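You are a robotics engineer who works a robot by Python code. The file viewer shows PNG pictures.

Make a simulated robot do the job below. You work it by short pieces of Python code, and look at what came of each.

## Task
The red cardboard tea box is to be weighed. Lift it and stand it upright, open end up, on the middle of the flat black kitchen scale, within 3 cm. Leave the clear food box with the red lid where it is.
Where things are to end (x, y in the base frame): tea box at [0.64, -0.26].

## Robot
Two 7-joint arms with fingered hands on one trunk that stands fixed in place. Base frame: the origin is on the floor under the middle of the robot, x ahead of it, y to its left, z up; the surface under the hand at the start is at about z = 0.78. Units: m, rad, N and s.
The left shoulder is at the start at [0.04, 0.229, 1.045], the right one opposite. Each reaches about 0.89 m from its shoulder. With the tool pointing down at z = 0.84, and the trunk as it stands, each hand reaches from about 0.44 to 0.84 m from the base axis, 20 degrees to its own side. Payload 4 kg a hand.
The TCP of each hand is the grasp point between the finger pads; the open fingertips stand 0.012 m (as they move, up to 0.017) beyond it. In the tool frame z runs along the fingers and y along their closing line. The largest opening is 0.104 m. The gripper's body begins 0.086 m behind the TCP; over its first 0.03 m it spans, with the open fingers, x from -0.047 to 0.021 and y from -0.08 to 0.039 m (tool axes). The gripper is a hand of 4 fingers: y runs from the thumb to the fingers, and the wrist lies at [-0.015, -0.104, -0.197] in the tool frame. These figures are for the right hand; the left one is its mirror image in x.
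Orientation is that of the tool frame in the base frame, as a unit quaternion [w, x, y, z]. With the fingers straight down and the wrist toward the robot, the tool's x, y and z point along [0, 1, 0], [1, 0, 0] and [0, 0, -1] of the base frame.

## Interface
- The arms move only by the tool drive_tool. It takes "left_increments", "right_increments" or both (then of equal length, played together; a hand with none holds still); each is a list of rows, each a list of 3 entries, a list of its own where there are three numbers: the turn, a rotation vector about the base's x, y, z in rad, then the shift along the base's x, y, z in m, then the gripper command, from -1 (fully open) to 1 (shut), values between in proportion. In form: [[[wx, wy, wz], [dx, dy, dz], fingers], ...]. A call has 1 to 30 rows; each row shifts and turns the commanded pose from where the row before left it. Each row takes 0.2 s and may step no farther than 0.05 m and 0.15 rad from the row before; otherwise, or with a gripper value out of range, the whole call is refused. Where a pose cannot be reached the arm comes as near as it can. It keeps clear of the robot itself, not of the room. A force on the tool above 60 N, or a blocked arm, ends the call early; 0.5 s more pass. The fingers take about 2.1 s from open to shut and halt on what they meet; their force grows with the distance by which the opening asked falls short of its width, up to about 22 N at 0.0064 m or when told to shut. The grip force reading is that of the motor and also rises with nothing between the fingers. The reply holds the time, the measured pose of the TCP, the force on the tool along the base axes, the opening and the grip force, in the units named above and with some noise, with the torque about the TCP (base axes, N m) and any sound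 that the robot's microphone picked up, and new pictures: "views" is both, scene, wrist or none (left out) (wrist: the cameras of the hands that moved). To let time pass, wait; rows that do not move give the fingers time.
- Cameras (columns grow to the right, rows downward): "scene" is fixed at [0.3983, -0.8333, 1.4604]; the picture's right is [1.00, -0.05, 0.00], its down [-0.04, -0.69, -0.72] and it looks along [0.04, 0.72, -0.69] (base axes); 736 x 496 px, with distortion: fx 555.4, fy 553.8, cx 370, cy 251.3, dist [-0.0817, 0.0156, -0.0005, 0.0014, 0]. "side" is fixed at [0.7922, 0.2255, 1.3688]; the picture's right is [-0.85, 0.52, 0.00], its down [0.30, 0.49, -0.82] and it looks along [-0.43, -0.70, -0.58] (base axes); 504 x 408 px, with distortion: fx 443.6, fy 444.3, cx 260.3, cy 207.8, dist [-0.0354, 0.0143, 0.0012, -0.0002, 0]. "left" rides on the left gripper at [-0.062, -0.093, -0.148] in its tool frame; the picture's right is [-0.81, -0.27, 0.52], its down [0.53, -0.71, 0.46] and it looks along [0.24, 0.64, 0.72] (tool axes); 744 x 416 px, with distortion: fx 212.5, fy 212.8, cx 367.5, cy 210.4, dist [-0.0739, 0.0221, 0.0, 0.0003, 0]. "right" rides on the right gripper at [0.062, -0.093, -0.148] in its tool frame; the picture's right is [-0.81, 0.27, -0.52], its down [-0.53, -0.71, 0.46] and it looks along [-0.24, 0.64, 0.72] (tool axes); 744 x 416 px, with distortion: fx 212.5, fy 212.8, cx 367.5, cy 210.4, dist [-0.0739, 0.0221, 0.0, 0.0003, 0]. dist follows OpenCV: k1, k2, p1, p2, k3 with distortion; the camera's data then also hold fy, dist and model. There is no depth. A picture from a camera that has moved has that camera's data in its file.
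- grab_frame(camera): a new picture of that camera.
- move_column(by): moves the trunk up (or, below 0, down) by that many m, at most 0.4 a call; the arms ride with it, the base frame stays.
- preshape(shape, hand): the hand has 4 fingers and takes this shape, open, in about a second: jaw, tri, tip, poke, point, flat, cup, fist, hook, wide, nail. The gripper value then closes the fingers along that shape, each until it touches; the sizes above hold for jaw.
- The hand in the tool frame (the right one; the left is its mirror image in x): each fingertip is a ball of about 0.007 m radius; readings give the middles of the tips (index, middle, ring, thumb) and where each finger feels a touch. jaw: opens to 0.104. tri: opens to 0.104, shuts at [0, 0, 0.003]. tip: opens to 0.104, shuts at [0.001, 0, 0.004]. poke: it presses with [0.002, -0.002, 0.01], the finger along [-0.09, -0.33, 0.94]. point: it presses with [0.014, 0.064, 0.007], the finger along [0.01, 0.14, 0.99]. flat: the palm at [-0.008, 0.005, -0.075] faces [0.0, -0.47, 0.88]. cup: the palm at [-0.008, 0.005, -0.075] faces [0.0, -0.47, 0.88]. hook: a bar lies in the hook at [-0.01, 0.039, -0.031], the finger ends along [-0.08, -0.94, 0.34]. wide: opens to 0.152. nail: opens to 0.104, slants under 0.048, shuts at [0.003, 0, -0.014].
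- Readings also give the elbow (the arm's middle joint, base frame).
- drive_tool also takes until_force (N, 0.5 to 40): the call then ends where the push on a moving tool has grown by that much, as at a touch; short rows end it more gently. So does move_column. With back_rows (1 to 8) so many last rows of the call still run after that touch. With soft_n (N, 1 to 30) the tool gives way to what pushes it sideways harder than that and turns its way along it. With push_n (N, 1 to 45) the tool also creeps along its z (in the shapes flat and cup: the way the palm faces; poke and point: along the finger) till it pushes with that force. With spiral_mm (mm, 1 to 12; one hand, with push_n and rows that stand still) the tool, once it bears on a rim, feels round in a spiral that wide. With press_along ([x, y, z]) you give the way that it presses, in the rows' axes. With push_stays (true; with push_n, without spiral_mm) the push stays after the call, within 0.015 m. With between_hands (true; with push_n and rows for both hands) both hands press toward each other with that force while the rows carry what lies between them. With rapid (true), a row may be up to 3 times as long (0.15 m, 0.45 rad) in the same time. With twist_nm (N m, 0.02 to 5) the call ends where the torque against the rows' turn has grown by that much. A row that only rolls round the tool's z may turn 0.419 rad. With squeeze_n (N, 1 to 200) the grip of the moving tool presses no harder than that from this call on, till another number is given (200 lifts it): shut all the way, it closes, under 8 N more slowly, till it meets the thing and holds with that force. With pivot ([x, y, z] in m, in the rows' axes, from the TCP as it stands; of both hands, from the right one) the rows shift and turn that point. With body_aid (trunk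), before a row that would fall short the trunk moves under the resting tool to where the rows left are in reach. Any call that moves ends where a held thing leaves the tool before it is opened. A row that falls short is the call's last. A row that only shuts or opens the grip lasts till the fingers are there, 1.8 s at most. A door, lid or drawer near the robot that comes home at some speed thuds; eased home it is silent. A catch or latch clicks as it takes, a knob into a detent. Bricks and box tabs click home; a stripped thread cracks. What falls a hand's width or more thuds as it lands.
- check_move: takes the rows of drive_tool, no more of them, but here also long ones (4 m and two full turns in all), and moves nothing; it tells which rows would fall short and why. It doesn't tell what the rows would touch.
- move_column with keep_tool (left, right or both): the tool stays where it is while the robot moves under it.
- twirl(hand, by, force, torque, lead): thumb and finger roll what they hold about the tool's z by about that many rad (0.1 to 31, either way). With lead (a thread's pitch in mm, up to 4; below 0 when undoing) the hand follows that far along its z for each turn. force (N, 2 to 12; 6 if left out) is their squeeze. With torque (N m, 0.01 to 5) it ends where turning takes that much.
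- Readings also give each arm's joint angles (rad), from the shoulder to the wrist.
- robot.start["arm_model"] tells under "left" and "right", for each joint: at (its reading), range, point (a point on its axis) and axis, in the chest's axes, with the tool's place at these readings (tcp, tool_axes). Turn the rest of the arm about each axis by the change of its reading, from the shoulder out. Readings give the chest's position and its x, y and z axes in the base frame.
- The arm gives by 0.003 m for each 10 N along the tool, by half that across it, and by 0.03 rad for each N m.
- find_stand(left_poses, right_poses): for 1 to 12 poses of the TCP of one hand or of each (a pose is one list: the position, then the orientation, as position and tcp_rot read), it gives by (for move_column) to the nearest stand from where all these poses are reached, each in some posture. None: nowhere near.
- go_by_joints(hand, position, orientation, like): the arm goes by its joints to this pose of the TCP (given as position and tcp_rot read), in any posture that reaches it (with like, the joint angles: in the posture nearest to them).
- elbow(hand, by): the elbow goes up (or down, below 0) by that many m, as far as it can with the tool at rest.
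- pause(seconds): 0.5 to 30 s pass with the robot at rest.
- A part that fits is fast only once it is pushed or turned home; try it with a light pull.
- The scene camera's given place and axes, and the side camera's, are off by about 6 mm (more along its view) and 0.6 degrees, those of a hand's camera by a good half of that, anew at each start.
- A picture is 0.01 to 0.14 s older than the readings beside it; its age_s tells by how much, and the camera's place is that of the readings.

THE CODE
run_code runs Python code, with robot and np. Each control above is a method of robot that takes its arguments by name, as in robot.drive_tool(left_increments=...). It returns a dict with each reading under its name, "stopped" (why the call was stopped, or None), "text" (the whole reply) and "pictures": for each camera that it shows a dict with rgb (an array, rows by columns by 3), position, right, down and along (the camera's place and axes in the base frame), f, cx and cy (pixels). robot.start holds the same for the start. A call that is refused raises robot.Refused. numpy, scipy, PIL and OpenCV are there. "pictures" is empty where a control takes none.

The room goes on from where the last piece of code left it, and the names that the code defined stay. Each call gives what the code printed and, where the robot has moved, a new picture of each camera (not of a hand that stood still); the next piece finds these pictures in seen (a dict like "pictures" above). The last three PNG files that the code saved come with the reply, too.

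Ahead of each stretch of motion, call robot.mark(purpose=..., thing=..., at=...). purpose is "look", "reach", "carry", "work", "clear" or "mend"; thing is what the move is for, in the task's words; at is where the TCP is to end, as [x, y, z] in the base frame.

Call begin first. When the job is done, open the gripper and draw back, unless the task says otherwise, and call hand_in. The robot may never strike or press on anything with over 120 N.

Request:
begin()

```text
The code runs in /workdir/runs/start0.
time: 0.0
left_position: [0.545, -0.0432, 1.0595]
left_tcp_rot: [-0.001, 0.707, 0.707, -0.001]
left_ft_force: [0.5, 0.5, 0.7]
left_torque: [-0.02, -0.02, -0.01]
left_gripper_width: 0.1035
left_grasp_force: 0.0
left_shape: jaw
left_fingertips: [[-0.0052, 0.0579, 0.0026], [0.0109, 0.059, 0.0042], [0.0277, 0.0598, -0.0004], [0.0002, -0.0592, 0.0027]]
left_joint angles: [1.742, 0.136, -1.124, 1.567, 1.056, -1.901, 1.23]
left_elbow: [0.381, 0.2494, 1.118]
right_position: [0.3672, -0.4067, 1.0299]
right_tcp_rot: [0.0, 0.707, 0.707, -0.001]
right_ft_force: [-0.5, -0.5, 0.0]
right_torque: [0.0, 0.01, 0.0]
right_gripper_width: 0.1037
right_grasp_force: 0.1
right_shape: jaw
right_fingertips: [[0.0057, 0.0573, 0.0028], [-0.0122, 0.059, 0.004], [-0.0278, 0.0594, 0.0], [0.0006, -0.0591, 0.003]]
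right_joint angles: [0.047, 1.447, 0.744, 2.255, -1.573, 1.735, -2.536]
right_elbow: [0.062, -0.5717, 1.0215]
trunk travel left (down, up): [-0.25, 0.257]
chest position: [0.0145, -0.0009, 1.044]
chest axes: [[0.9999, -0.0002, -0.0135], [0.0002, 1.0, 0.0], [0.0135, 0.0, 0.9999]]
at 0 s; pictures: scene, right, left, side
```

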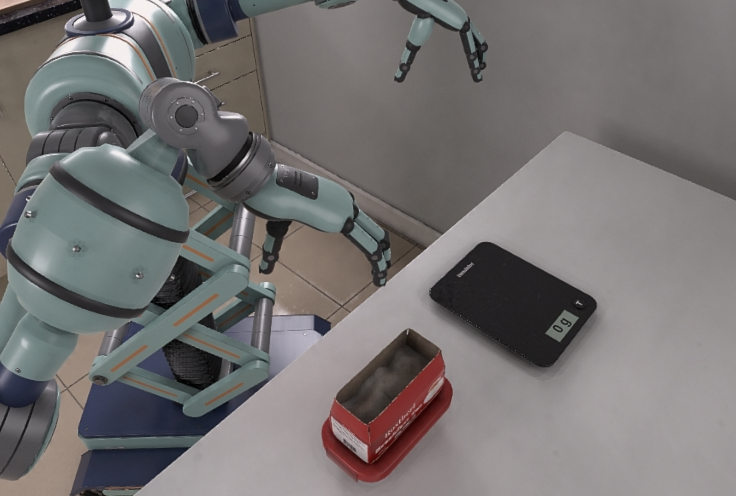

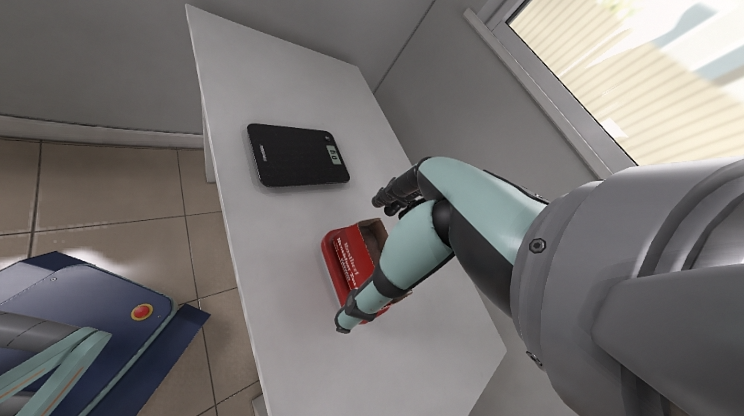

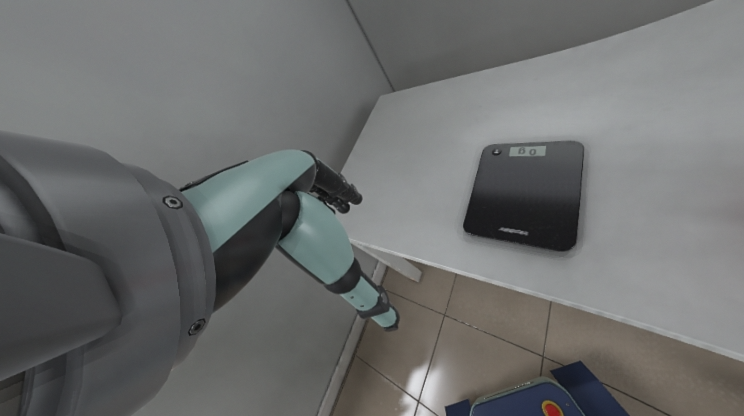

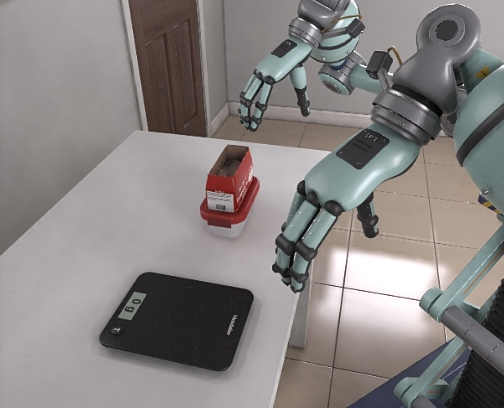

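```python
import numpy as np, cv2
from PIL import Image
print(robot.start.keys())
P = robot.start['pictures']
for k,v in P.items():
    print(k, {a:b for a,b in v.items() if a!='rgb'})
def crop(p, box, s, name):
    im = Image.fromarray(p['rgb']).crop(box)
    im = im.resize((im.width*s, im.height*s), Image.BICUBIC)
    im.save(name)
crop(P['scene'], (300,310,480,496), 6, 'a.png')
crop(P['side'], (180,130,280,250), 9, 'b.png')
crop(P['right'], (300,190,440,340), 7, 'c.png')
print(robot.start['arm_model'])
```

```text
dict_keys(['stopped', 'text', 'time', 'left_position', 'left_tcp_rot', 'left_ft_force', 'left_torque', 'left_gripper_width', 'left_grasp_force', 'left_shape', 'left_fingertips', 'left_joint angles', 'left_elbow', 'right_position', 'right_tcp_rot', 'right_ft_force', 'right_torque', 'right_gripper_width', 'right_grasp_force', 'right_shape', 'right_fingertips', 'right_joint angles', 'right_elbow', 'trunk travel left (down, up)', 'chest position', 'chest axes', 'pictures', 'arm_model'])
scene {'position': array([ 0.3983, -0.8333,  1.4604]), 'right': array([ 0.9986, -0.0529,  0.    ]), 'down': array([-0.0367, -0.6929, -0.7201]), 'along': array([ 0.0381,  0.7191, -0.6939]), 'f': 555.4, 'cx': 370.0, 'cy': 251.3, 'fy': 553.8, 'dist': array([-0.0817,  0.0156, -0.0005,  0.0014,  0.    ]), 'model': 'radial', 'age_s': 0.084}
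right {'position': array([ 0.2774, -0.3445,  1.1773]), 'right': array([ 0.274 , -0.8097,  0.519 ]), 'down': array([-0.7151, -0.5323, -0.453 ]), 'along': array([ 0.643 , -0.2471, -0.7249]), 'f': 212.5, 'cx': 367.5, 'cy': 210.4, 'fy': 212.8, 'dist': array([-0.0739,  0.0221,  0.    ,  0.0003,  0.    ]), 'model': 'radial', 'age_s': 0.039}
left {'position': array([ 0.4517, -0.1071,  1.2082]), 'right': array([-0.2755, -0.8095, -0.5186]), 'down': array([-0.7122,  0.5342, -0.4554]), 'along': array([ 0.6457,  0.2439, -0.7236]), 'f': 212.5, 'cx': 367.5, 'cy': 210.4, 'fy': 212.8, 'dist': array([-0.0739,  0.0221,  0.    ,  0.0003,  0.    ]), 'model': 'radial', 'age_s': 0.05}
side {'position': array([0.7922, 0.2255, 1.3688]), 'right': array([-0.8529,  0.5221,  0.    ]), 'down': array([ 0.3006,  0.491 , -0.8177]), 'along': array([-0.4269, -0.6973, -0.5757]), 'f': 443.6, 'cx': 260.3, 'cy': 207.8, 'fy': 444.3, 'dist': array([-0.0354,  0.0143,  0.0012, -0.0002,  0.    ]), 'model': 'radial', 'age_s': 0.05}
{'left': {'at': [1.74201, 0.13683, -1.12312, 1.56643, 1.05575, -1.89997, 1.23098], 'range': [[-1.15192, 2.96706], [-0.40143, 2.56563], [-2.56563, 2.56563], [0.03491, 2.51327], [-2.86234, 2.86234], [-2.00713, 2.00713], [-3.00197, 3.00197]], 'point': [[0.0259, 0.158, 0.0007], [0.0259, 0.2289, 0.0007], [0.1266, 0.243, 0.0195], [0.3627, 0.2488, 0.077], [0.3969, 0.1629, 0.1278], [0.4067, -0.0285, 0.224], [0.441, -0.0285, 0.181]], 'axis': [[0.0, -1.0, 0.0], [-0.1836, 0.0, 0.983], [-0.9738, -0.1364, -0.1818], [0.2235, -0.4288, -0.8753], [-0.0456, 0.8924, -0.4488], [-0.7373, -0.3332, -0.5877], [-0.6231, -0.0007, 0.7821]], 'slides': [False, False, False, False, False, False, False], 'tcp': [0.5164, -0.0434, 0.0297], 'tool_axes': [[-0.0004, 1.0, 0.0006], [0.9996, 0.0004, 0.027], [0.0269, 0.0006,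 -0.9996]]}, 'right': {'at': [0.0466, 1.44618, 0.74334, 2.25549, -1.57184, 1.73503, -2.53527], 'range': [[-1.15192, 2.96706], [-0.40143, 2.56563], [-2.56563, 2.56563], [0.03491, 2.51327], [-2.86234, 2.86234], [-2.00713, 2.00713], [-3.00197, 3.00197]], 'point': [[0.0259, -0.1579, 0.0007], [0.0259, -0.2289, 0.0007], [0.0267, -0.3314, -0.0121], [0.0496, -0.5733, -0.0203], [0.117, -0.5415, 0.0543], [0.2314, -0.4209, 0.1899], [0.2657, -0.421, 0.1469]], 'axis': [[0.0, -1.0, 0.0], [-0.9982, 0.0, -0.0601], [0.0075, -0.9923, -0.124], [-0.7194, -0.0915, 0.6886], [0.5333, 0.5624, 0.6319], [-0.4442, 0.8219, -0.3565], [0.6229, -0.0026, -0.7823]], 'slides': [False, False, False, False, False, False, False], 'tcp': [0.3411, -0.4064, -0.0045], 'tool_axes': [[0.0018, 1.0, -0.0019], [0.9996, -0.0018, 0.0267], [0.0267, -0.0019, -0.9996]]}}
at 0 s; pictures: a.png, b.png, c.png
```

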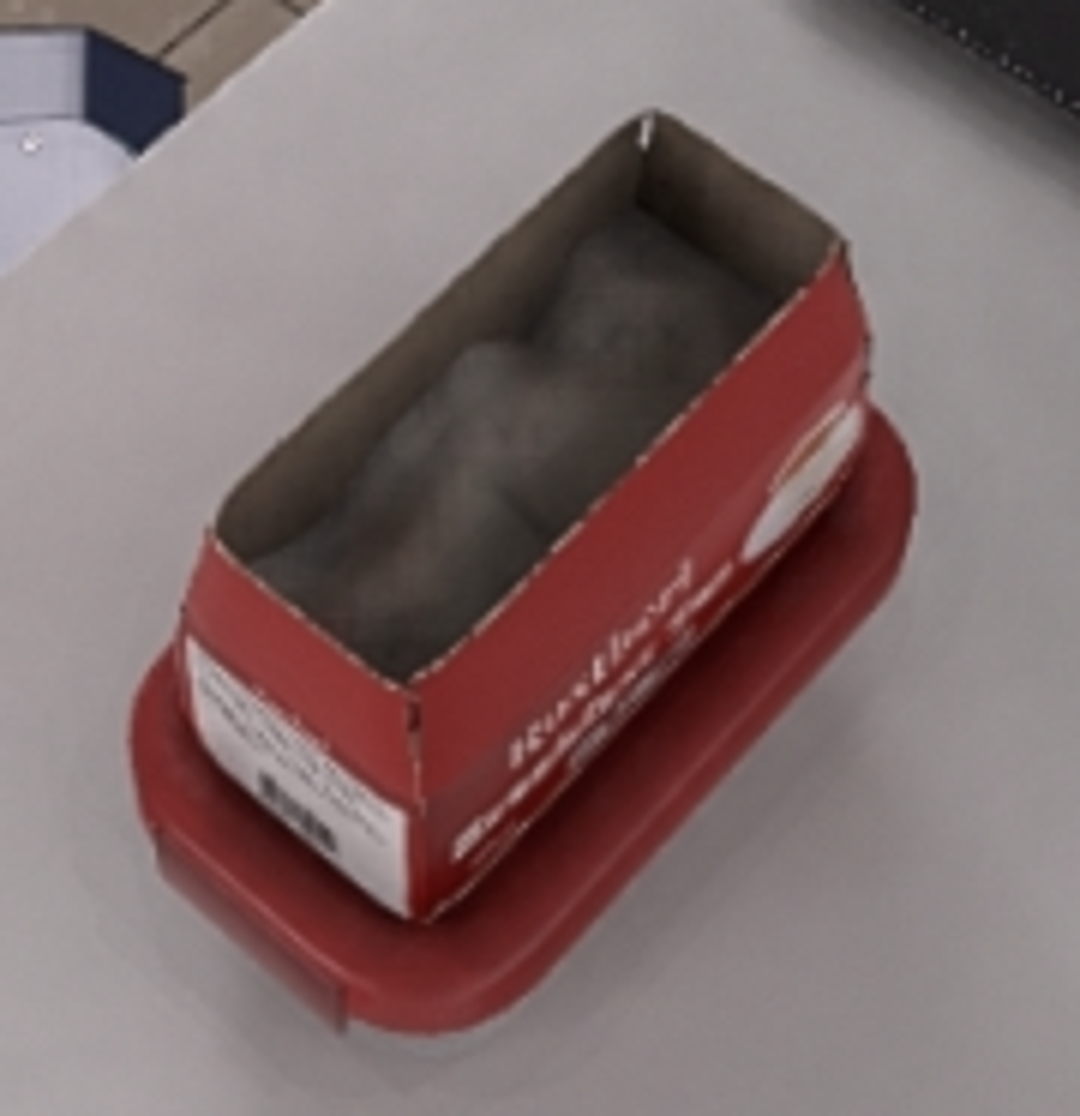

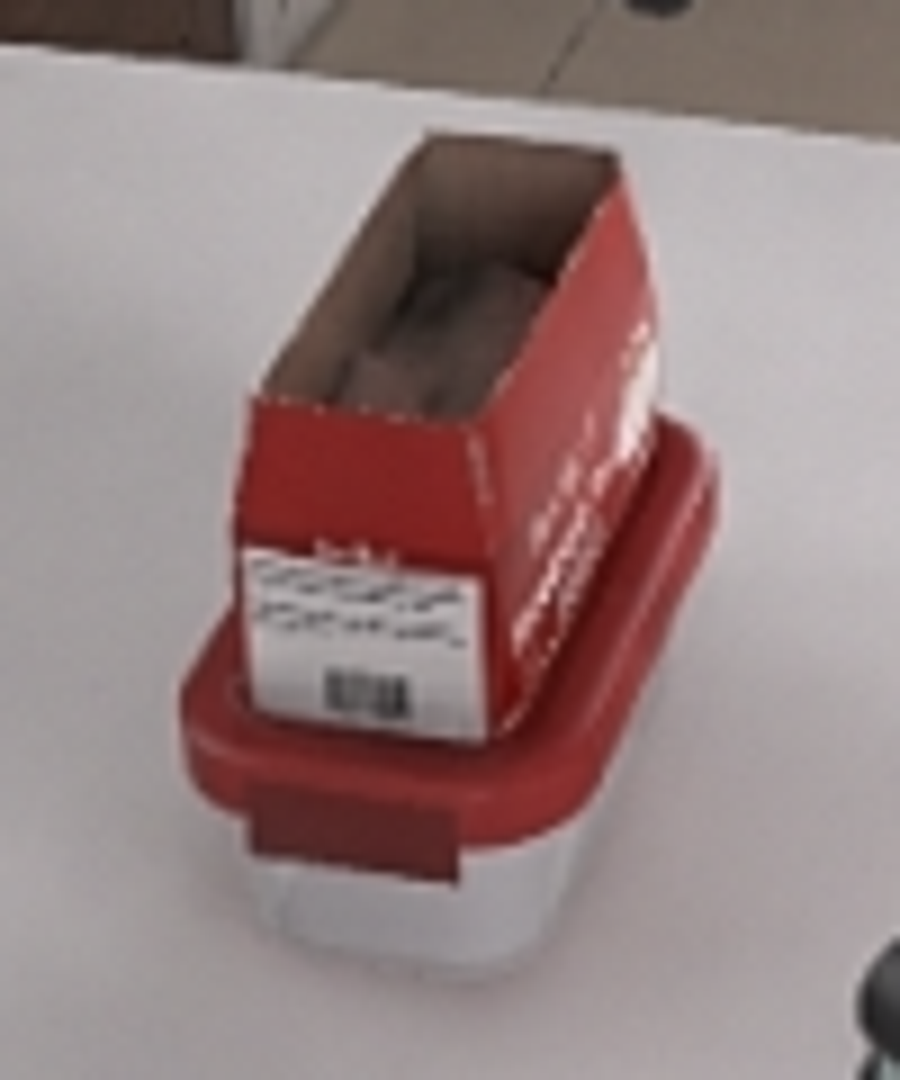

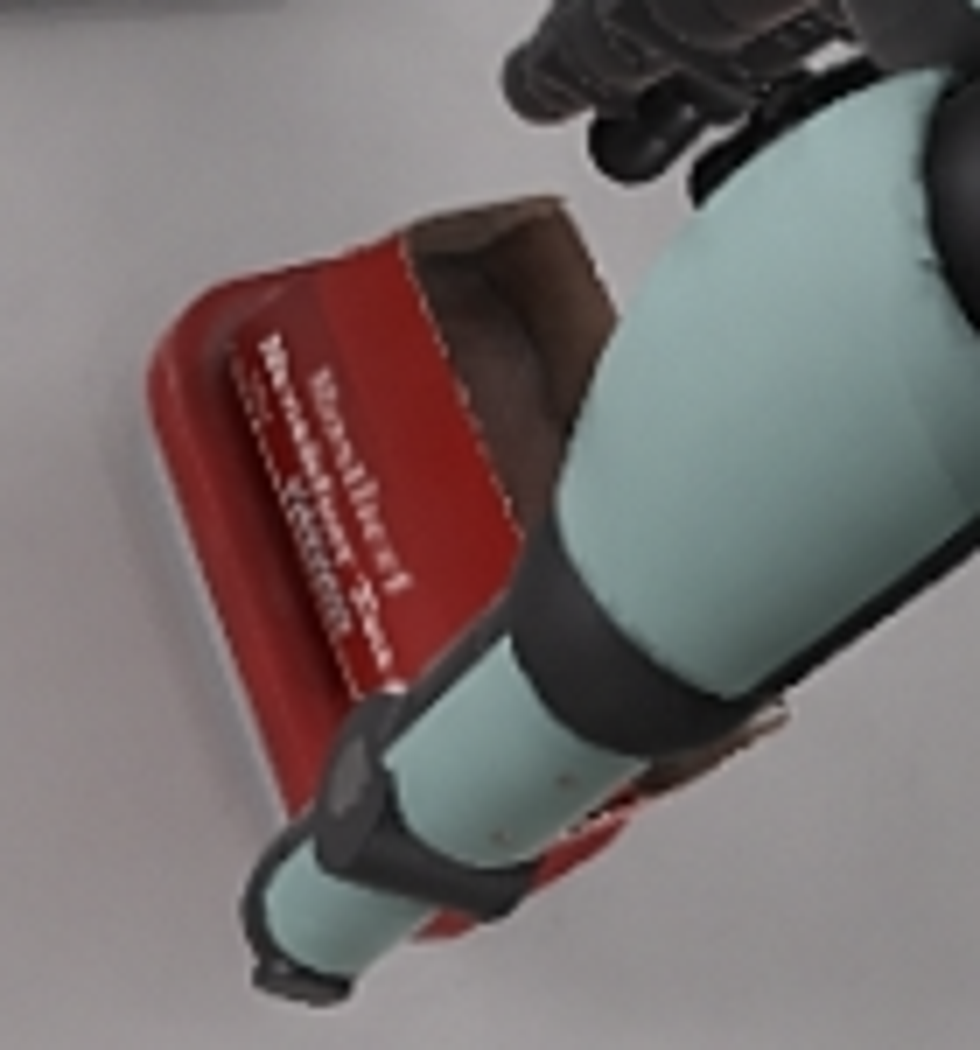

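```python
def K(p): return np.array([[p['f'],0,p['cx']],[0,p['fy'],p['cy']],[0,0,1.]])
def Rm(p): return np.array([p['right'],p['down'],p['along']])
def ray(p,uv):
    n = cv2.undistortPointsIter(np.array([[uv]],float),K(p),np.array(p['dist']),None,None,(3,100,1e-10))[0,0]
    d = Rm(p).T@np.array([n[0],n[1],1]); return np.array(p['position']), d/np.linalg.norm(d)
def tri(obs):
    A=np.zeros((3,3));b=np.zeros(3);rs=[ray(p,uv) for p,uv in obs]
    for o,d in rs:
        M=np.eye(3)-np.outer(d,d);A+=M;b+=M@o
    X=np.linalg.solve(A,b)
    return X,[round(float(np.linalg.norm(np.cross(X-o,d))),4) for o,d in rs]
def onz(p,uv,z):
    o,d=ray(p,uv);return o+d*(z-o[2])/d[2]
def proj(p,X):
    X=np.atleast_2d(X).astype(float)
    c=(X-p['position'])@Rm(p).T
    return cv2.projectPoints(c,np.zeros(3),np.zeros(3),K(p),np.array(p['dist']))[0][:,0]
def uc(pt,off,s): return (off[0]+(pt[0]+.5)/s-.5, off[1]+(pt[1]+.5)/s-.5)
sc=lambda x,y:(P['scene'],uc((x,y),(300,310),6))
sd=lambda x,y:(P['side'],uc((x,y),(180,130),9))
rt=lambda x,y:(P['right'],uc((x,y),(300,190),7))
np.set_printoptions(precision=4,suppress=True)
pts={'A':[sc(652,110),sd(477,422)],'B':[sc(843,243),sd(253,398)],'C':[sc(412,686),sd(428,132)],'D':[sc(213,530),sd(617,153)],
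'A3':[sc(652,110),sd(477,422),rt(402,237)],'B3':[sc(843,243),sd(253,398),rt(560,198)],'C3':[sc(412,686),sd(428,132),rt(790,712)],
'Ar':[sc(652,110),rt(402,237)],'Br':[sc(843,243),rt(560,198)],
'Bmid':[sc(870,345),sd(235,530)],'Dmid':[sc(180,625),sd(660,300)],
'Abot':[sd(497,738),rt(228,345)],
}
for k,o in pts.items(): print(k,*tri(o))
crop(P['scene'], (415,230,615,380), 5, 'a.png')
crop(P['side'], (85,260,270,385), 5, 'b.png')
crop(P['left'], (450,125,600,265), 6, 'c.png')
```

```text
A [ 0.463  -0.4194  0.9322] [0.0034, 0.0034]
B [ 0.4975 -0.4542  0.9316] [0.0025, 0.0025]
C [ 0.4086 -0.5437  0.9317] [0.0033, 0.0033]
D [ 0.3749 -0.5108  0.9315] [0.0027, 0.0027]
A3 [ 0.4627 -0.4198  0.932 ] [0.0036, 0.0033, 0.0006]
B3 [ 0.4975 -0.4535  0.9311] [0.0027, 0.0024, 0.001]
C3 [ 0.4096 -0.542   0.9312] [0.0033, 0.0039, 0.0021]
Ar [ 0.4652 -0.4203  0.9297] [0.0014, 0.0014]
Br [ 0.4999 -0.4534  0.9284] [0.0007, 0.0007]
Bmid [ 0.5046 -0.456   0.8995] [0.0035, 0.0035]
Dmid [ 0.3665 -0.5065  0.8912] [0.0031, 0.0031]
Abot [ 0.4618 -0.4118  0.8558] [0.0004, 0.0004]
at 0 s; pictures: a.png, b.png, c.png
```

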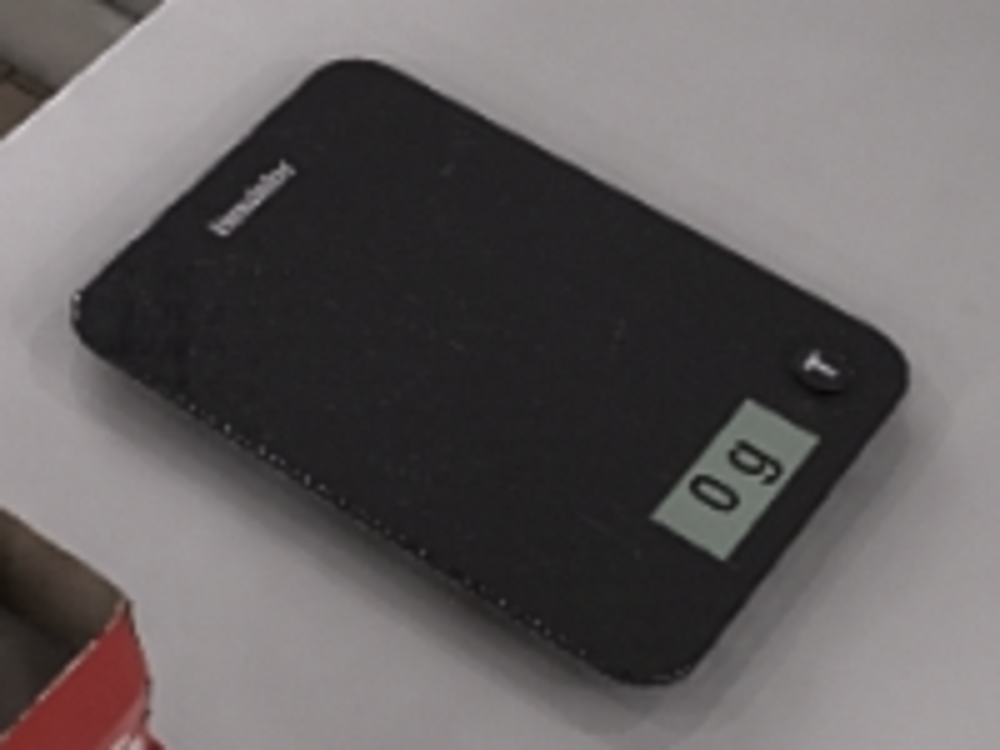

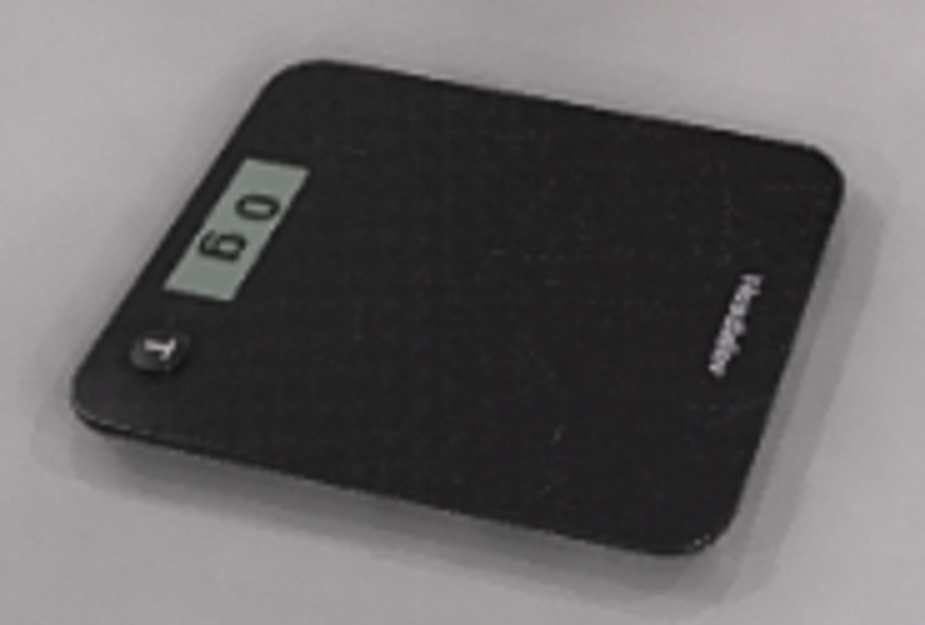

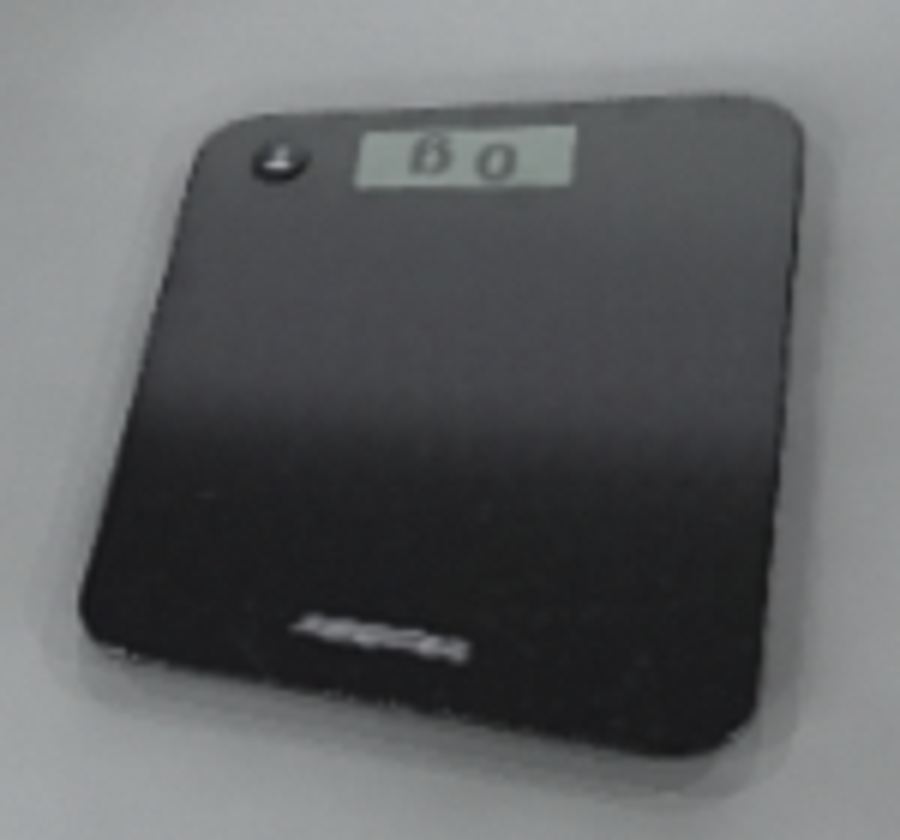

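```python
s2=lambda x,y:(P['scene'],uc((x,y),(415,230),5))
d2=lambda x,y:(P['side'],uc((x,y),(85,260),5))
l2=lambda x,y:(P['left'],uc((x,y),(450,125),6))
pts={'disp1':[s2(748,398),d2(233,301),l2(355,187)],'disp2':[s2(821,436),d2(164,290),l2(361,131)],'disp3':[s2(726,561),d2(245,158),l2(577,124)],'disp4':[s2(651,518),d2(309,169),l2(571,186)],
'logo':[s2(252,199),d2(735,325),l2(383,638)],
'tablecorner':[(P['scene'],(566,130)),(P['left'],(380,95)),(P['right'],(186,4))],
}
for k,o in pts.items():
    print(k,*tri(o), tri(o[:2])[0])
z=0.80
for name,cs in [('scene',[s2(345,40),s2(930,360),s2(662,708),s2(50,320)]),('side',[d2(710,565),d2(55,420),d2(295,52),d2(857,155)]),('left',[l2(65,640),l2(205,118),l2(812,88),l2(745,775)])]:
    Q=np.array([onz(*c,z) for c in cs]);print(name,Q,Q.mean(0))
# bottom of the box
for z in (0.85,0.855,0.86):
    print(z,'scene Cbot',onz(*sc(420,922),z),'Dbot',onz(*sc(192,735),z),'side Abot',onz(*sd(497,740),z),'Bbot',onz(*sd(250,708),z))
print('mid', onz(*sc(420,805),0.897), onz(*sc(180,625),0.897), onz(*sc(870,345),0.897), onz(*sd(493,560),0.897), onz(*sd(233,530),0.897))
```

```text
disp1 [ 0.723  -0.2986  0.8053] [0.0043, 0.0042, 0.0005] [ 0.7229 -0.2991  0.8055]
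disp2 [ 0.7411 -0.3149  0.8053] [0.0043, 0.0043, 0.0007] [ 0.7408 -0.3155  0.8055]
disp3 [ 0.6987 -0.3587  0.8043] [0.004, 0.0039, 0.0013] [ 0.6983 -0.3597  0.8049]
disp4 [ 0.6809 -0.3417  0.8042] [0.0038, 0.0036, 0.0014] [ 0.6807 -0.3427  0.8049]
logo [ 0.5861 -0.2047  0.8051] [0.0023, 0.0027, 0.0005] [ 0.5861 -0.2043  0.8049]
tablecorner [ 0.6713 -0.1088  1.0296] [0.0625, 0.0674, 0.1101] [ 0.7306 -0.1419  1.0494]
scene [[ 0.6364 -0.1247  0.8   ]
 [ 0.7933 -0.2835  0.8   ]
 [ 0.6711 -0.4066  0.8   ]
 [ 0.5161 -0.2505  0.8   ]] [ 0.6542 -0.2663  0.8   ]
side [[ 0.6306 -0.1328  0.8   ]
 [ 0.7814 -0.2844  0.8   ]
 [ 0.6605 -0.4057  0.8   ]
 [ 0.509  -0.2516  0.8   ]] [ 0.6454 -0.2686  0.8   ]
left [[ 0.6367 -0.1324  0.8   ]
 [ 0.7889 -0.2862  0.8   ]
 [ 0.6692 -0.4063  0.8   ]
 [ 0.515  -0.2492  0.8   ]] [ 0.6524 -0.2686  0.8   ]
0.85 scene Cbot [ 0.4127 -0.5506  0.85  ] Dbot [ 0.3695 -0.5093  0.85  ] side Abot [ 0.4584 -0.4178  0.85  ] Bbot [ 0.4999 -0.4578  0.85  ]
0.855 scene Cbot [ 0.4126 -0.5529  0.855 ] Dbot [ 0.3698 -0.5119  0.855 ] side Abot [ 0.4616 -0.4116  0.855 ] Bbot [ 0.5028 -0.4512  0.855 ]
0.86 scene Cbot [ 0.4124 -0.5552  0.86  ] Dbot [ 0.37   -0.5146  0.86  ] side Abot [ 0.4648 -0.4054  0.86  ] Bbot [ 0.5056 -0.4446  0.86  ]
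mid [ 0.4127 -0.5501  0.897 ] [ 0.3696 -0.5114  0.897 ] [ 0.5083 -0.4558  0.897 ] [ 0.4572 -0.4185  0.897 ] [ 0.5    -0.4588  0.897 ]
at 0 s; pictures: none, as the robot has not moved
```

```python
from scipy.spatial.transform import Rotation as Rot
def q2R(q): return Rot.from_quat([q[1],q[2],q[3],q[0]])
yaw=np.radians(-44.4)
R0=Rot.from_matrix(np.array([[0,1,0],[1,0,0],[0,0,-1.]]).T)
Rg=Rot.from_rotvec([0,0,yaw])*R0
xt,yt,zt=Rg.as_matrix().T
boxc=np.array([0.4365,-0.482,0])
G=boxc+0.004*xt+[0,0,0.882]
T=np.array([0.643,-0.263,0])+0.004*xt+[0,0,0.882-0.855+0.805]
p0=np.array(robot.start['right_position']);Rs=q2R(robot.start['right_tcp_rot'])
rv=(Rg*Rs.inv()).as_rotvec()
pre=G+[0,0,0.078]
rows=[[rv.tolist(),(pre-p0).tolist(),-1],[[0,0,0],(G-pre).tolist(),-1],[[0,0,0],[0,0,0.04],0],[[0,0,0],[T[0]-G[0],T[1]-G[1],0],0],[[0,0,0],[0,0,T[2]-G[2]-0.04],0],[[0,0,0],[0,0,0.12],-1]]
print(G,T,rv)
r=robot.check_move(right_increments=rows);print(r['text'])
```

```text
[ 0.4393 -0.4791  0.882 ] [ 0.6458 -0.2601  0.832 ] [ 0.0008 -0.0019 -0.7749]
right hand would fall short: row 5 (row 5: joint 1, 2 at its end (1 is at the shoulder); short by 0.053 m and 0.0 rad; another posture of the arm reaches the last pose; with body_aid the robot looks for a place from which the rows are in reach)
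right fingertips at the last pose, as now bent (base frame): [[0.691, -0.297, 0.95], [0.68, -0.31, 0.949], [0.668, -0.322, 0.953], [0.604, -0.219, 0.951]]
at 0 s; pictures: scene, side
```

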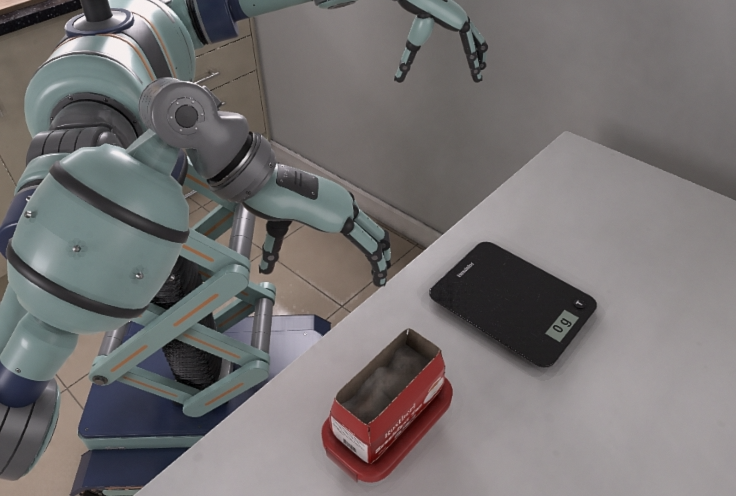

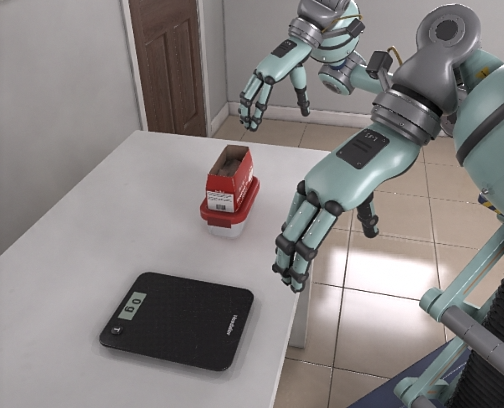

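```python
for dy in (0,15,30,44.4,60,90):
    Rp=Rot.from_rotvec([0,0,np.radians(dy)])*Rg
    Tt=np.array([0.643,-0.263,0])+0.004*Rp.as_matrix()[:,0]+[0,0,0.832]
    rows=[[rv.tolist(),(pre-p0).tolist(),-1],[[0,0,0],(G-pre).tolist(),-1],[[0,0,0],[0,0,0.03],0],[[0,0,np.radians(dy)],[Tt[0]-G[0],Tt[1]-G[1],0],0],[[0,0,0],[0,0,Tt[2]-G[2]-0.03],0],[[0,0,0],[0,0,0.12],-1]]
    r=robot.check_move(right_increments=rows);print(dy,r['text'].split('\n')[0]); 
print({k:v for k,v in r.items() if k!='pictures'})
```

```text
0 right hand would fall short: row 5 (row 5: joint 1, 2 at its end (1 is at the shoulder); short by 0.051 m and 0.0 rad; another posture of the arm reaches the last pose; with body_aid the robot looks for a place from which the rows are in reach)
15 every row is in reach
30 every row is in reach
44.4 every row is in reach
60 every row is in reach
90 right hand would fall short: row 4, 5, 6 (row 4: joint 1, 7 at its end (1 is at the shoulder); short by 0.06 m and 0.314 rad; another posture of the arm reaches the last pose; with body_aid the robot looks for a place from which the rows are in reach)
{'stopped': None, 'text': 'right hand would fall short: row 4, 5, 6 (row 4: joint 1, 7 at its end (1 is at the shoulder); short by 0.06 m and 0.314 rad; another posture of the arm reaches the last pose; with body_aid the robot looks for a place from which the rows are in reach)\nright fingertips at the last pose, as now bent (base frame): [[0.676, -0.215, 0.95], [0.689, -0.226, 0.949], [0.701, -0.238, 0.953], [0.599, -0.303, 0.951]]', 'right hand would fall short': 'row 4, 5, 6 (row 4: joint 1, 7 at its end (1 is at the shoulder); short by 0.06 m and 0.314 rad; another posture of the arm reaches the last pose; with body_aid the robot looks for a place from which the rows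 are in reach)', 'right fingertips at the last pose, as now bent (base frame)': [[0.676, -0.215, 0.95], [0.689, -0.226, 0.949], [0.701, -0.238, 0.953], [0.599, -0.303, 0.951]]}
at 0 s; pictures: scene, side
```

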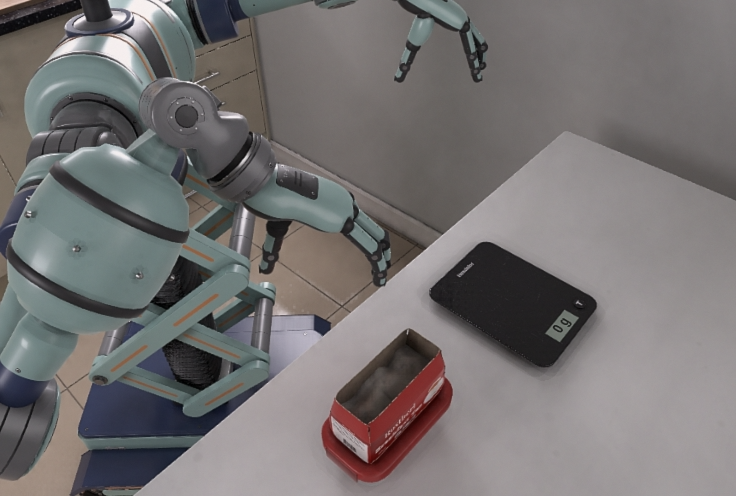

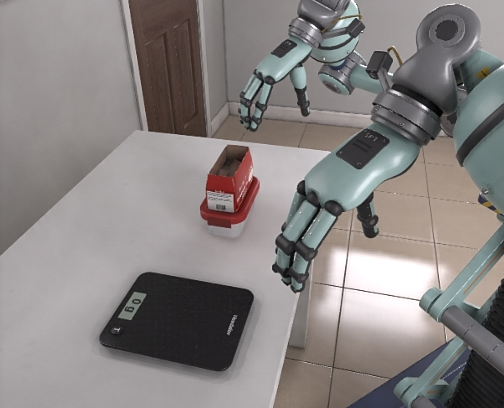

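```python
cmd={'p':p0.copy(),'R':Rs}
def mkrows(ps,Rs_,g):
    rows=[];p=cmd['p'];R=cmd['R']
    for i,(q,S) in enumerate(zip(ps,Rs_)):
        rows.append([(S*R.inv()).as_rotvec().tolist(),(q-p).tolist(),float(g[i] if hasattr(g,'__len__') else g)]);p=q;R=S
    return rows
def ease(n):
    t=np.arange(1,n+1)/n; return 0.5*t+0.5*(0.5-0.5*np.cos(np.pi*t))
def bez(ctrl,s):
    c=[np.array(x,float) for x in ctrl]
    while len(c)>1: c=[a+(b-a)*s for a,b in zip(c[:-1],c[1:])]
    return c[0]
def slerp(Ra,Rb,s): return Rot.from_rotvec((Rb*Ra.inv()).as_rotvec()*s)*Ra
def show(r): print(r['text'])
ss=ease(9)
ps=[bez([p0,[pre[0],pre[1],1.015],pre],s) for s in ss]
Rl=[slerp(Rs,Rg,s) for s in ss]
rows=mkrows(ps,Rl,-1)
print(robot.check_move(right_increments=rows)['text'])
robot.mark(purpose='reach',thing='red cardboard tea box',at=G.tolist())
r=robot.drive_tool(right_increments=rows);show(r)
cmd.update(p=ps[-1],R=Rl[-1])
```

```text
every row is in reach
right fingertips at the last pose, as now bent (base frame): [[0.485, -0.516, 0.958], [0.474, -0.529, 0.957], [0.462, -0.541, 0.961], [0.397, -0.438, 0.959]]
time: 2.9
left_position: [0.5447, -0.0427, 1.0596]
left_tcp_rot: [-0.001, 0.707, 0.707, 0.0]
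left_ft_force: [0.2, 0.0, 0.1]
left_torque: [0.03, -0.01, -0.04]
left_gripper_width: 0.1035
left_grasp_force: 0.1
left_shape: jaw
left_fingertips: [[-0.0052, 0.0579, 0.0026], [0.0109, 0.059, 0.0042], [0.0277, 0.0598, -0.0004], [0.0002, -0.0592, 0.0027]]
left_joint angles: [1.742, 0.138, -1.122, 1.567, 1.056, -1.901, 1.23]
left_elbow: [0.381, 0.2494, 1.118]
right_position: [0.4393, -0.4799, 0.9604]
right_tcp_rot: [0.001, 0.923, 0.384, -0.001]
right_ft_force: [0.2, 0.1, 0.8]
right_torque: [0.02, 0.0, -0.01]
right_gripper_width: 0.1037
right_grasp_force: 0.0
right_shape: jaw
right_fingertips: [[0.0057, 0.0573, 0.0028], [-0.0122, 0.059, 0.004], [-0.0278, 0.0594, 0.0], [0.0006, -0.0591, 0.003]]
right_joint angles: [-0.145, 1.658, 0.469, 2.138, -1.963, 1.641, -1.833]
right_elbow: [0.0728, -0.5715, 1.0868]
right joints allow a turn about the tool's z of: [5.585, -0.873]
trunk travel left (down, up): [-0.25, 0.257]
chest position: [0.0144, -0.001, 1.044]
chest axes: [[0.9999, -0.0002, -0.0134], [0.0002, 1.0, 0.0001], [0.0134, -0.0001, 0.9999]]
at 3 s; pictures: scene, right, side
```

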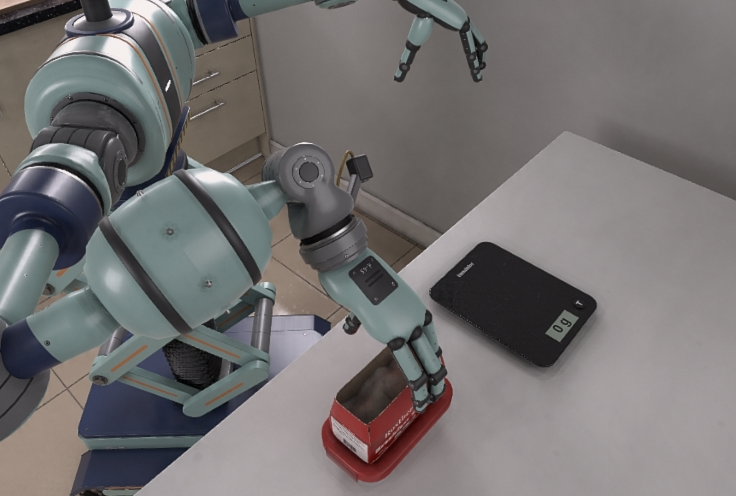

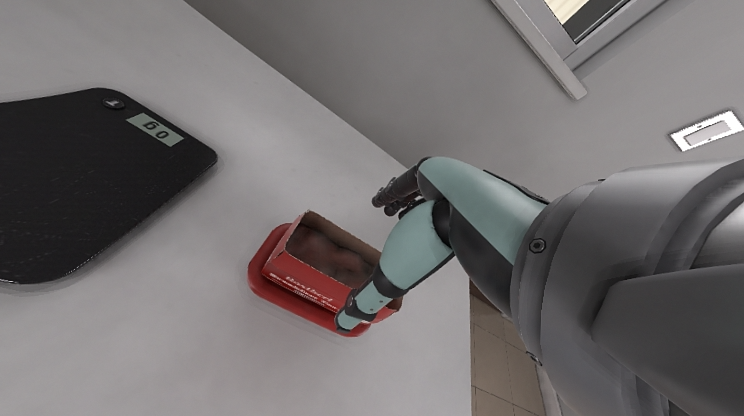

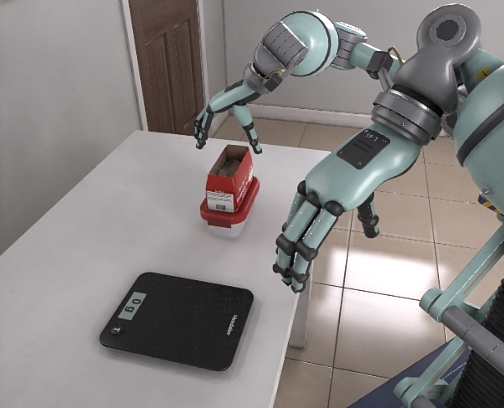

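```python
rim=np.array([[0.463,-0.4196,0.931],[0.4975,-0.454,0.931],[0.409,-0.543,0.931],[0.375,-0.5108,0.931]])
def tips(r): return np.array(r['right_position'])+q2R(r['right_tcp_rot']).apply(np.array(r['right_fingertips']))
def overlay(p,box,s,name,X):
    im=np.array(Image.fromarray(p['rgb']).crop(box).resize(((box[2]-box[0])*s,(box[3]-box[1])*s),Image.BICUBIC))
    for u in proj(p,X):
        cv2.circle(im,(int((u[0]-box[0]+.5)*s),int((u[1]-box[1]+.5)*s)),4,(0,255,0),-1)
    Image.fromarray(im).save(name)
X=np.vstack([rim,tips(r)])
overlay(seen['right'],(235,170,435,350),5,'a.png',X)
overlay(seen['side'],(175,90,295,245),6,'b.png',X)
overlay(seen['scene'],(300,290,480,496),5,'c.png',X)
```

```text
at 3 s; pictures: a.png, b.png, c.png
```

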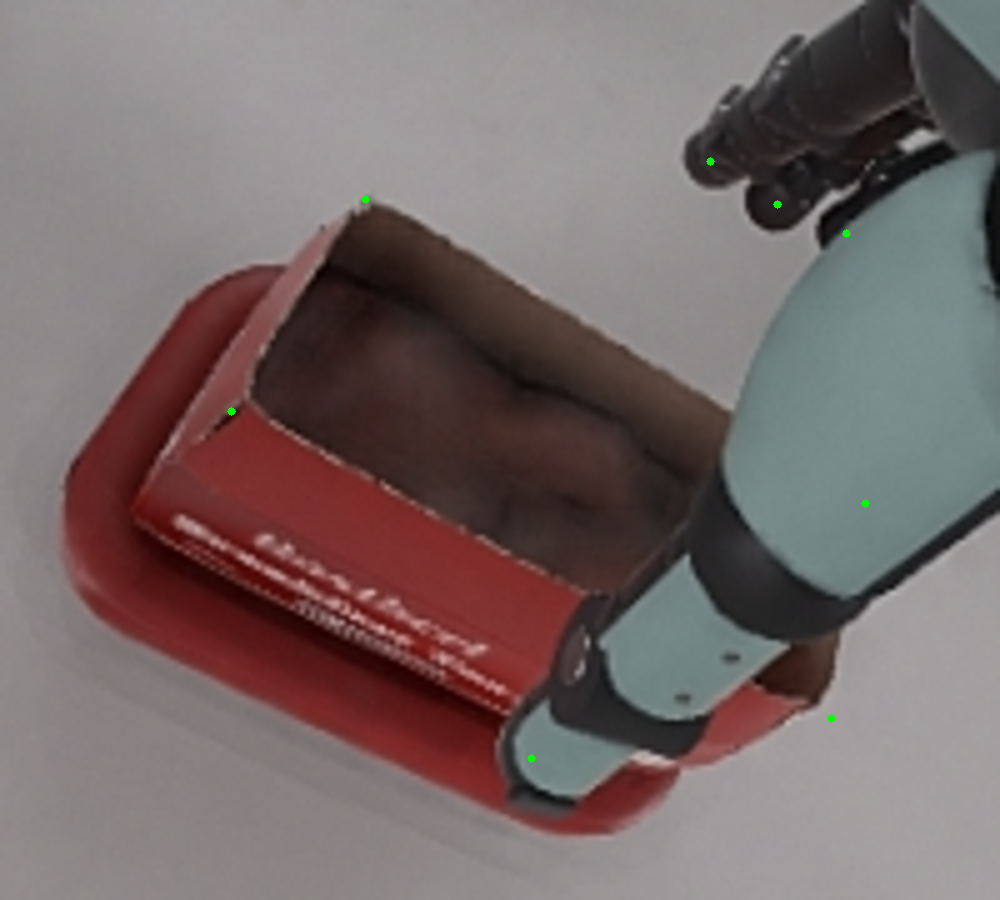

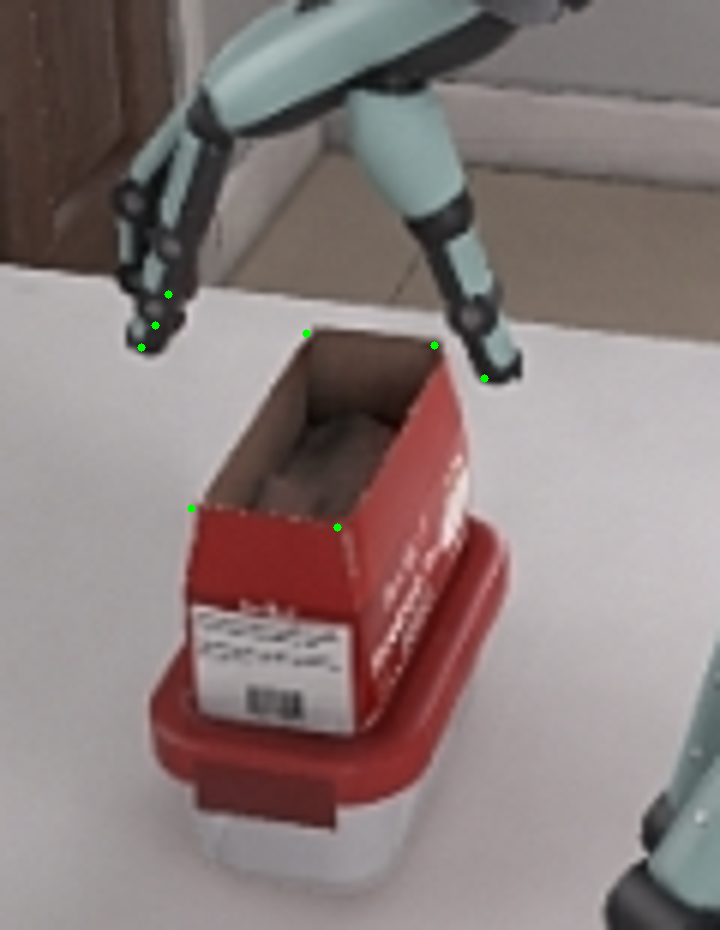

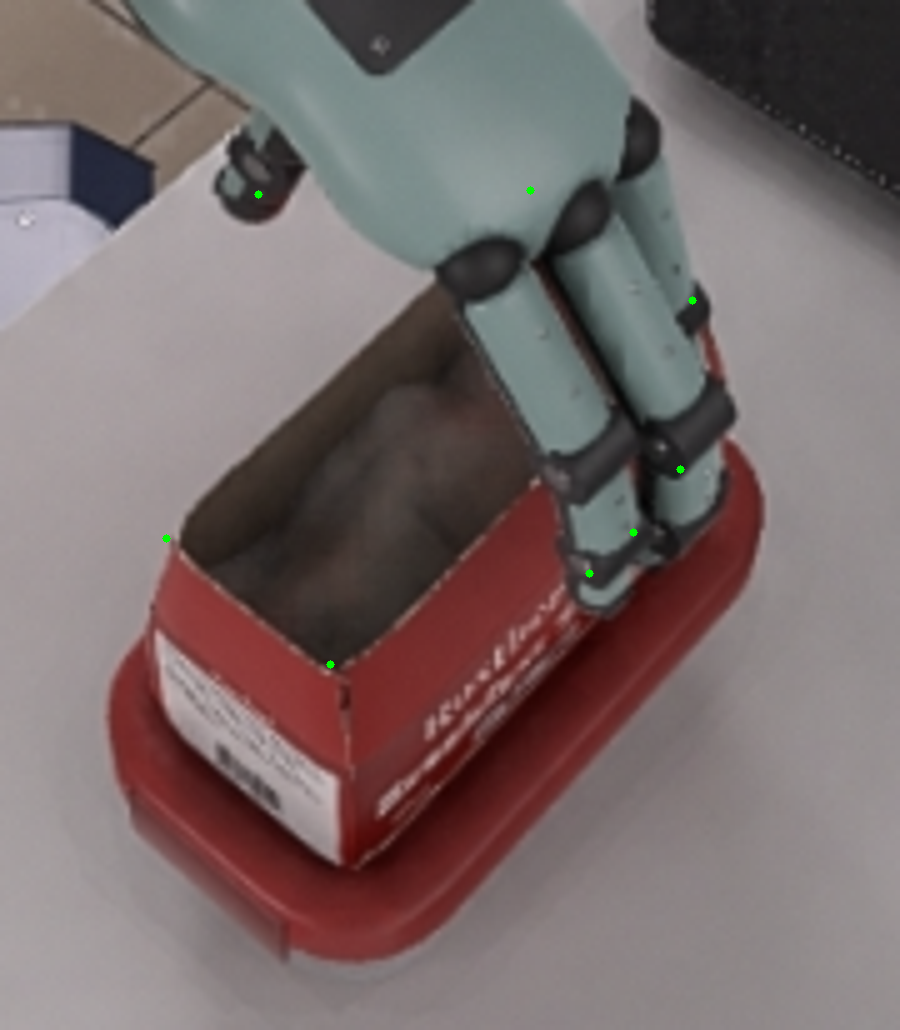

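```python
pc=np.array(r['right_position']);Rc=q2R(r['right_tcp_rot'])
def ontool(p,uv,x=0):
    o,d=ray(p,uv);o=Rc.inv().apply(o-pc);d=Rc.inv().apply(d);return o+d*(x-o[0])/d[0]
for n,uv in dict(base=(385,85),base_in=(350,100),bulge_in=(365,165),mid=(440,222),mid_in=(412,228),dist=(475,315),dist_in=(452,320),tip=(497,365),idx_base=(205,115),idx_base_in=(230,135),idx_mid=(170,245),idx_mid_in=(198,255),idx_tip=(147,335),palm=(290,122)).items():
    print(n,ontool(seen['side'],uc(uv,(175,90),6),0.0 if 'idx' not in n else 0.008))
crop(seen['side'],(185,65,285,165),9,'a.png')
crop(seen['scene'],(380,0,500,95),8,'b.png')
```

```text
base [ 0.     -0.0282 -0.0947]
base_in [ 0.     -0.0168 -0.0888]
bulge_in [ 0.     -0.021  -0.0675]
mid [ 0.     -0.0451 -0.0507]
mid_in [ 0.     -0.0358 -0.0476]
dist [ 0.     -0.0562 -0.0193]
dist_in [ 0.     -0.0485 -0.0166]
tip [ 0.     -0.0634 -0.0021]
idx_base [ 0.008   0.0282 -0.0828]
idx_base_in [ 0.008   0.0203 -0.0769]
idx_mid [ 0.008   0.0432 -0.0368]
idx_mid_in [ 0.008   0.0339 -0.0343]
idx_tip [ 0.008   0.0539 -0.0031]
palm [ 0.      0.0031 -0.0796]
at 3 s; pictures: a.png, b.png
```

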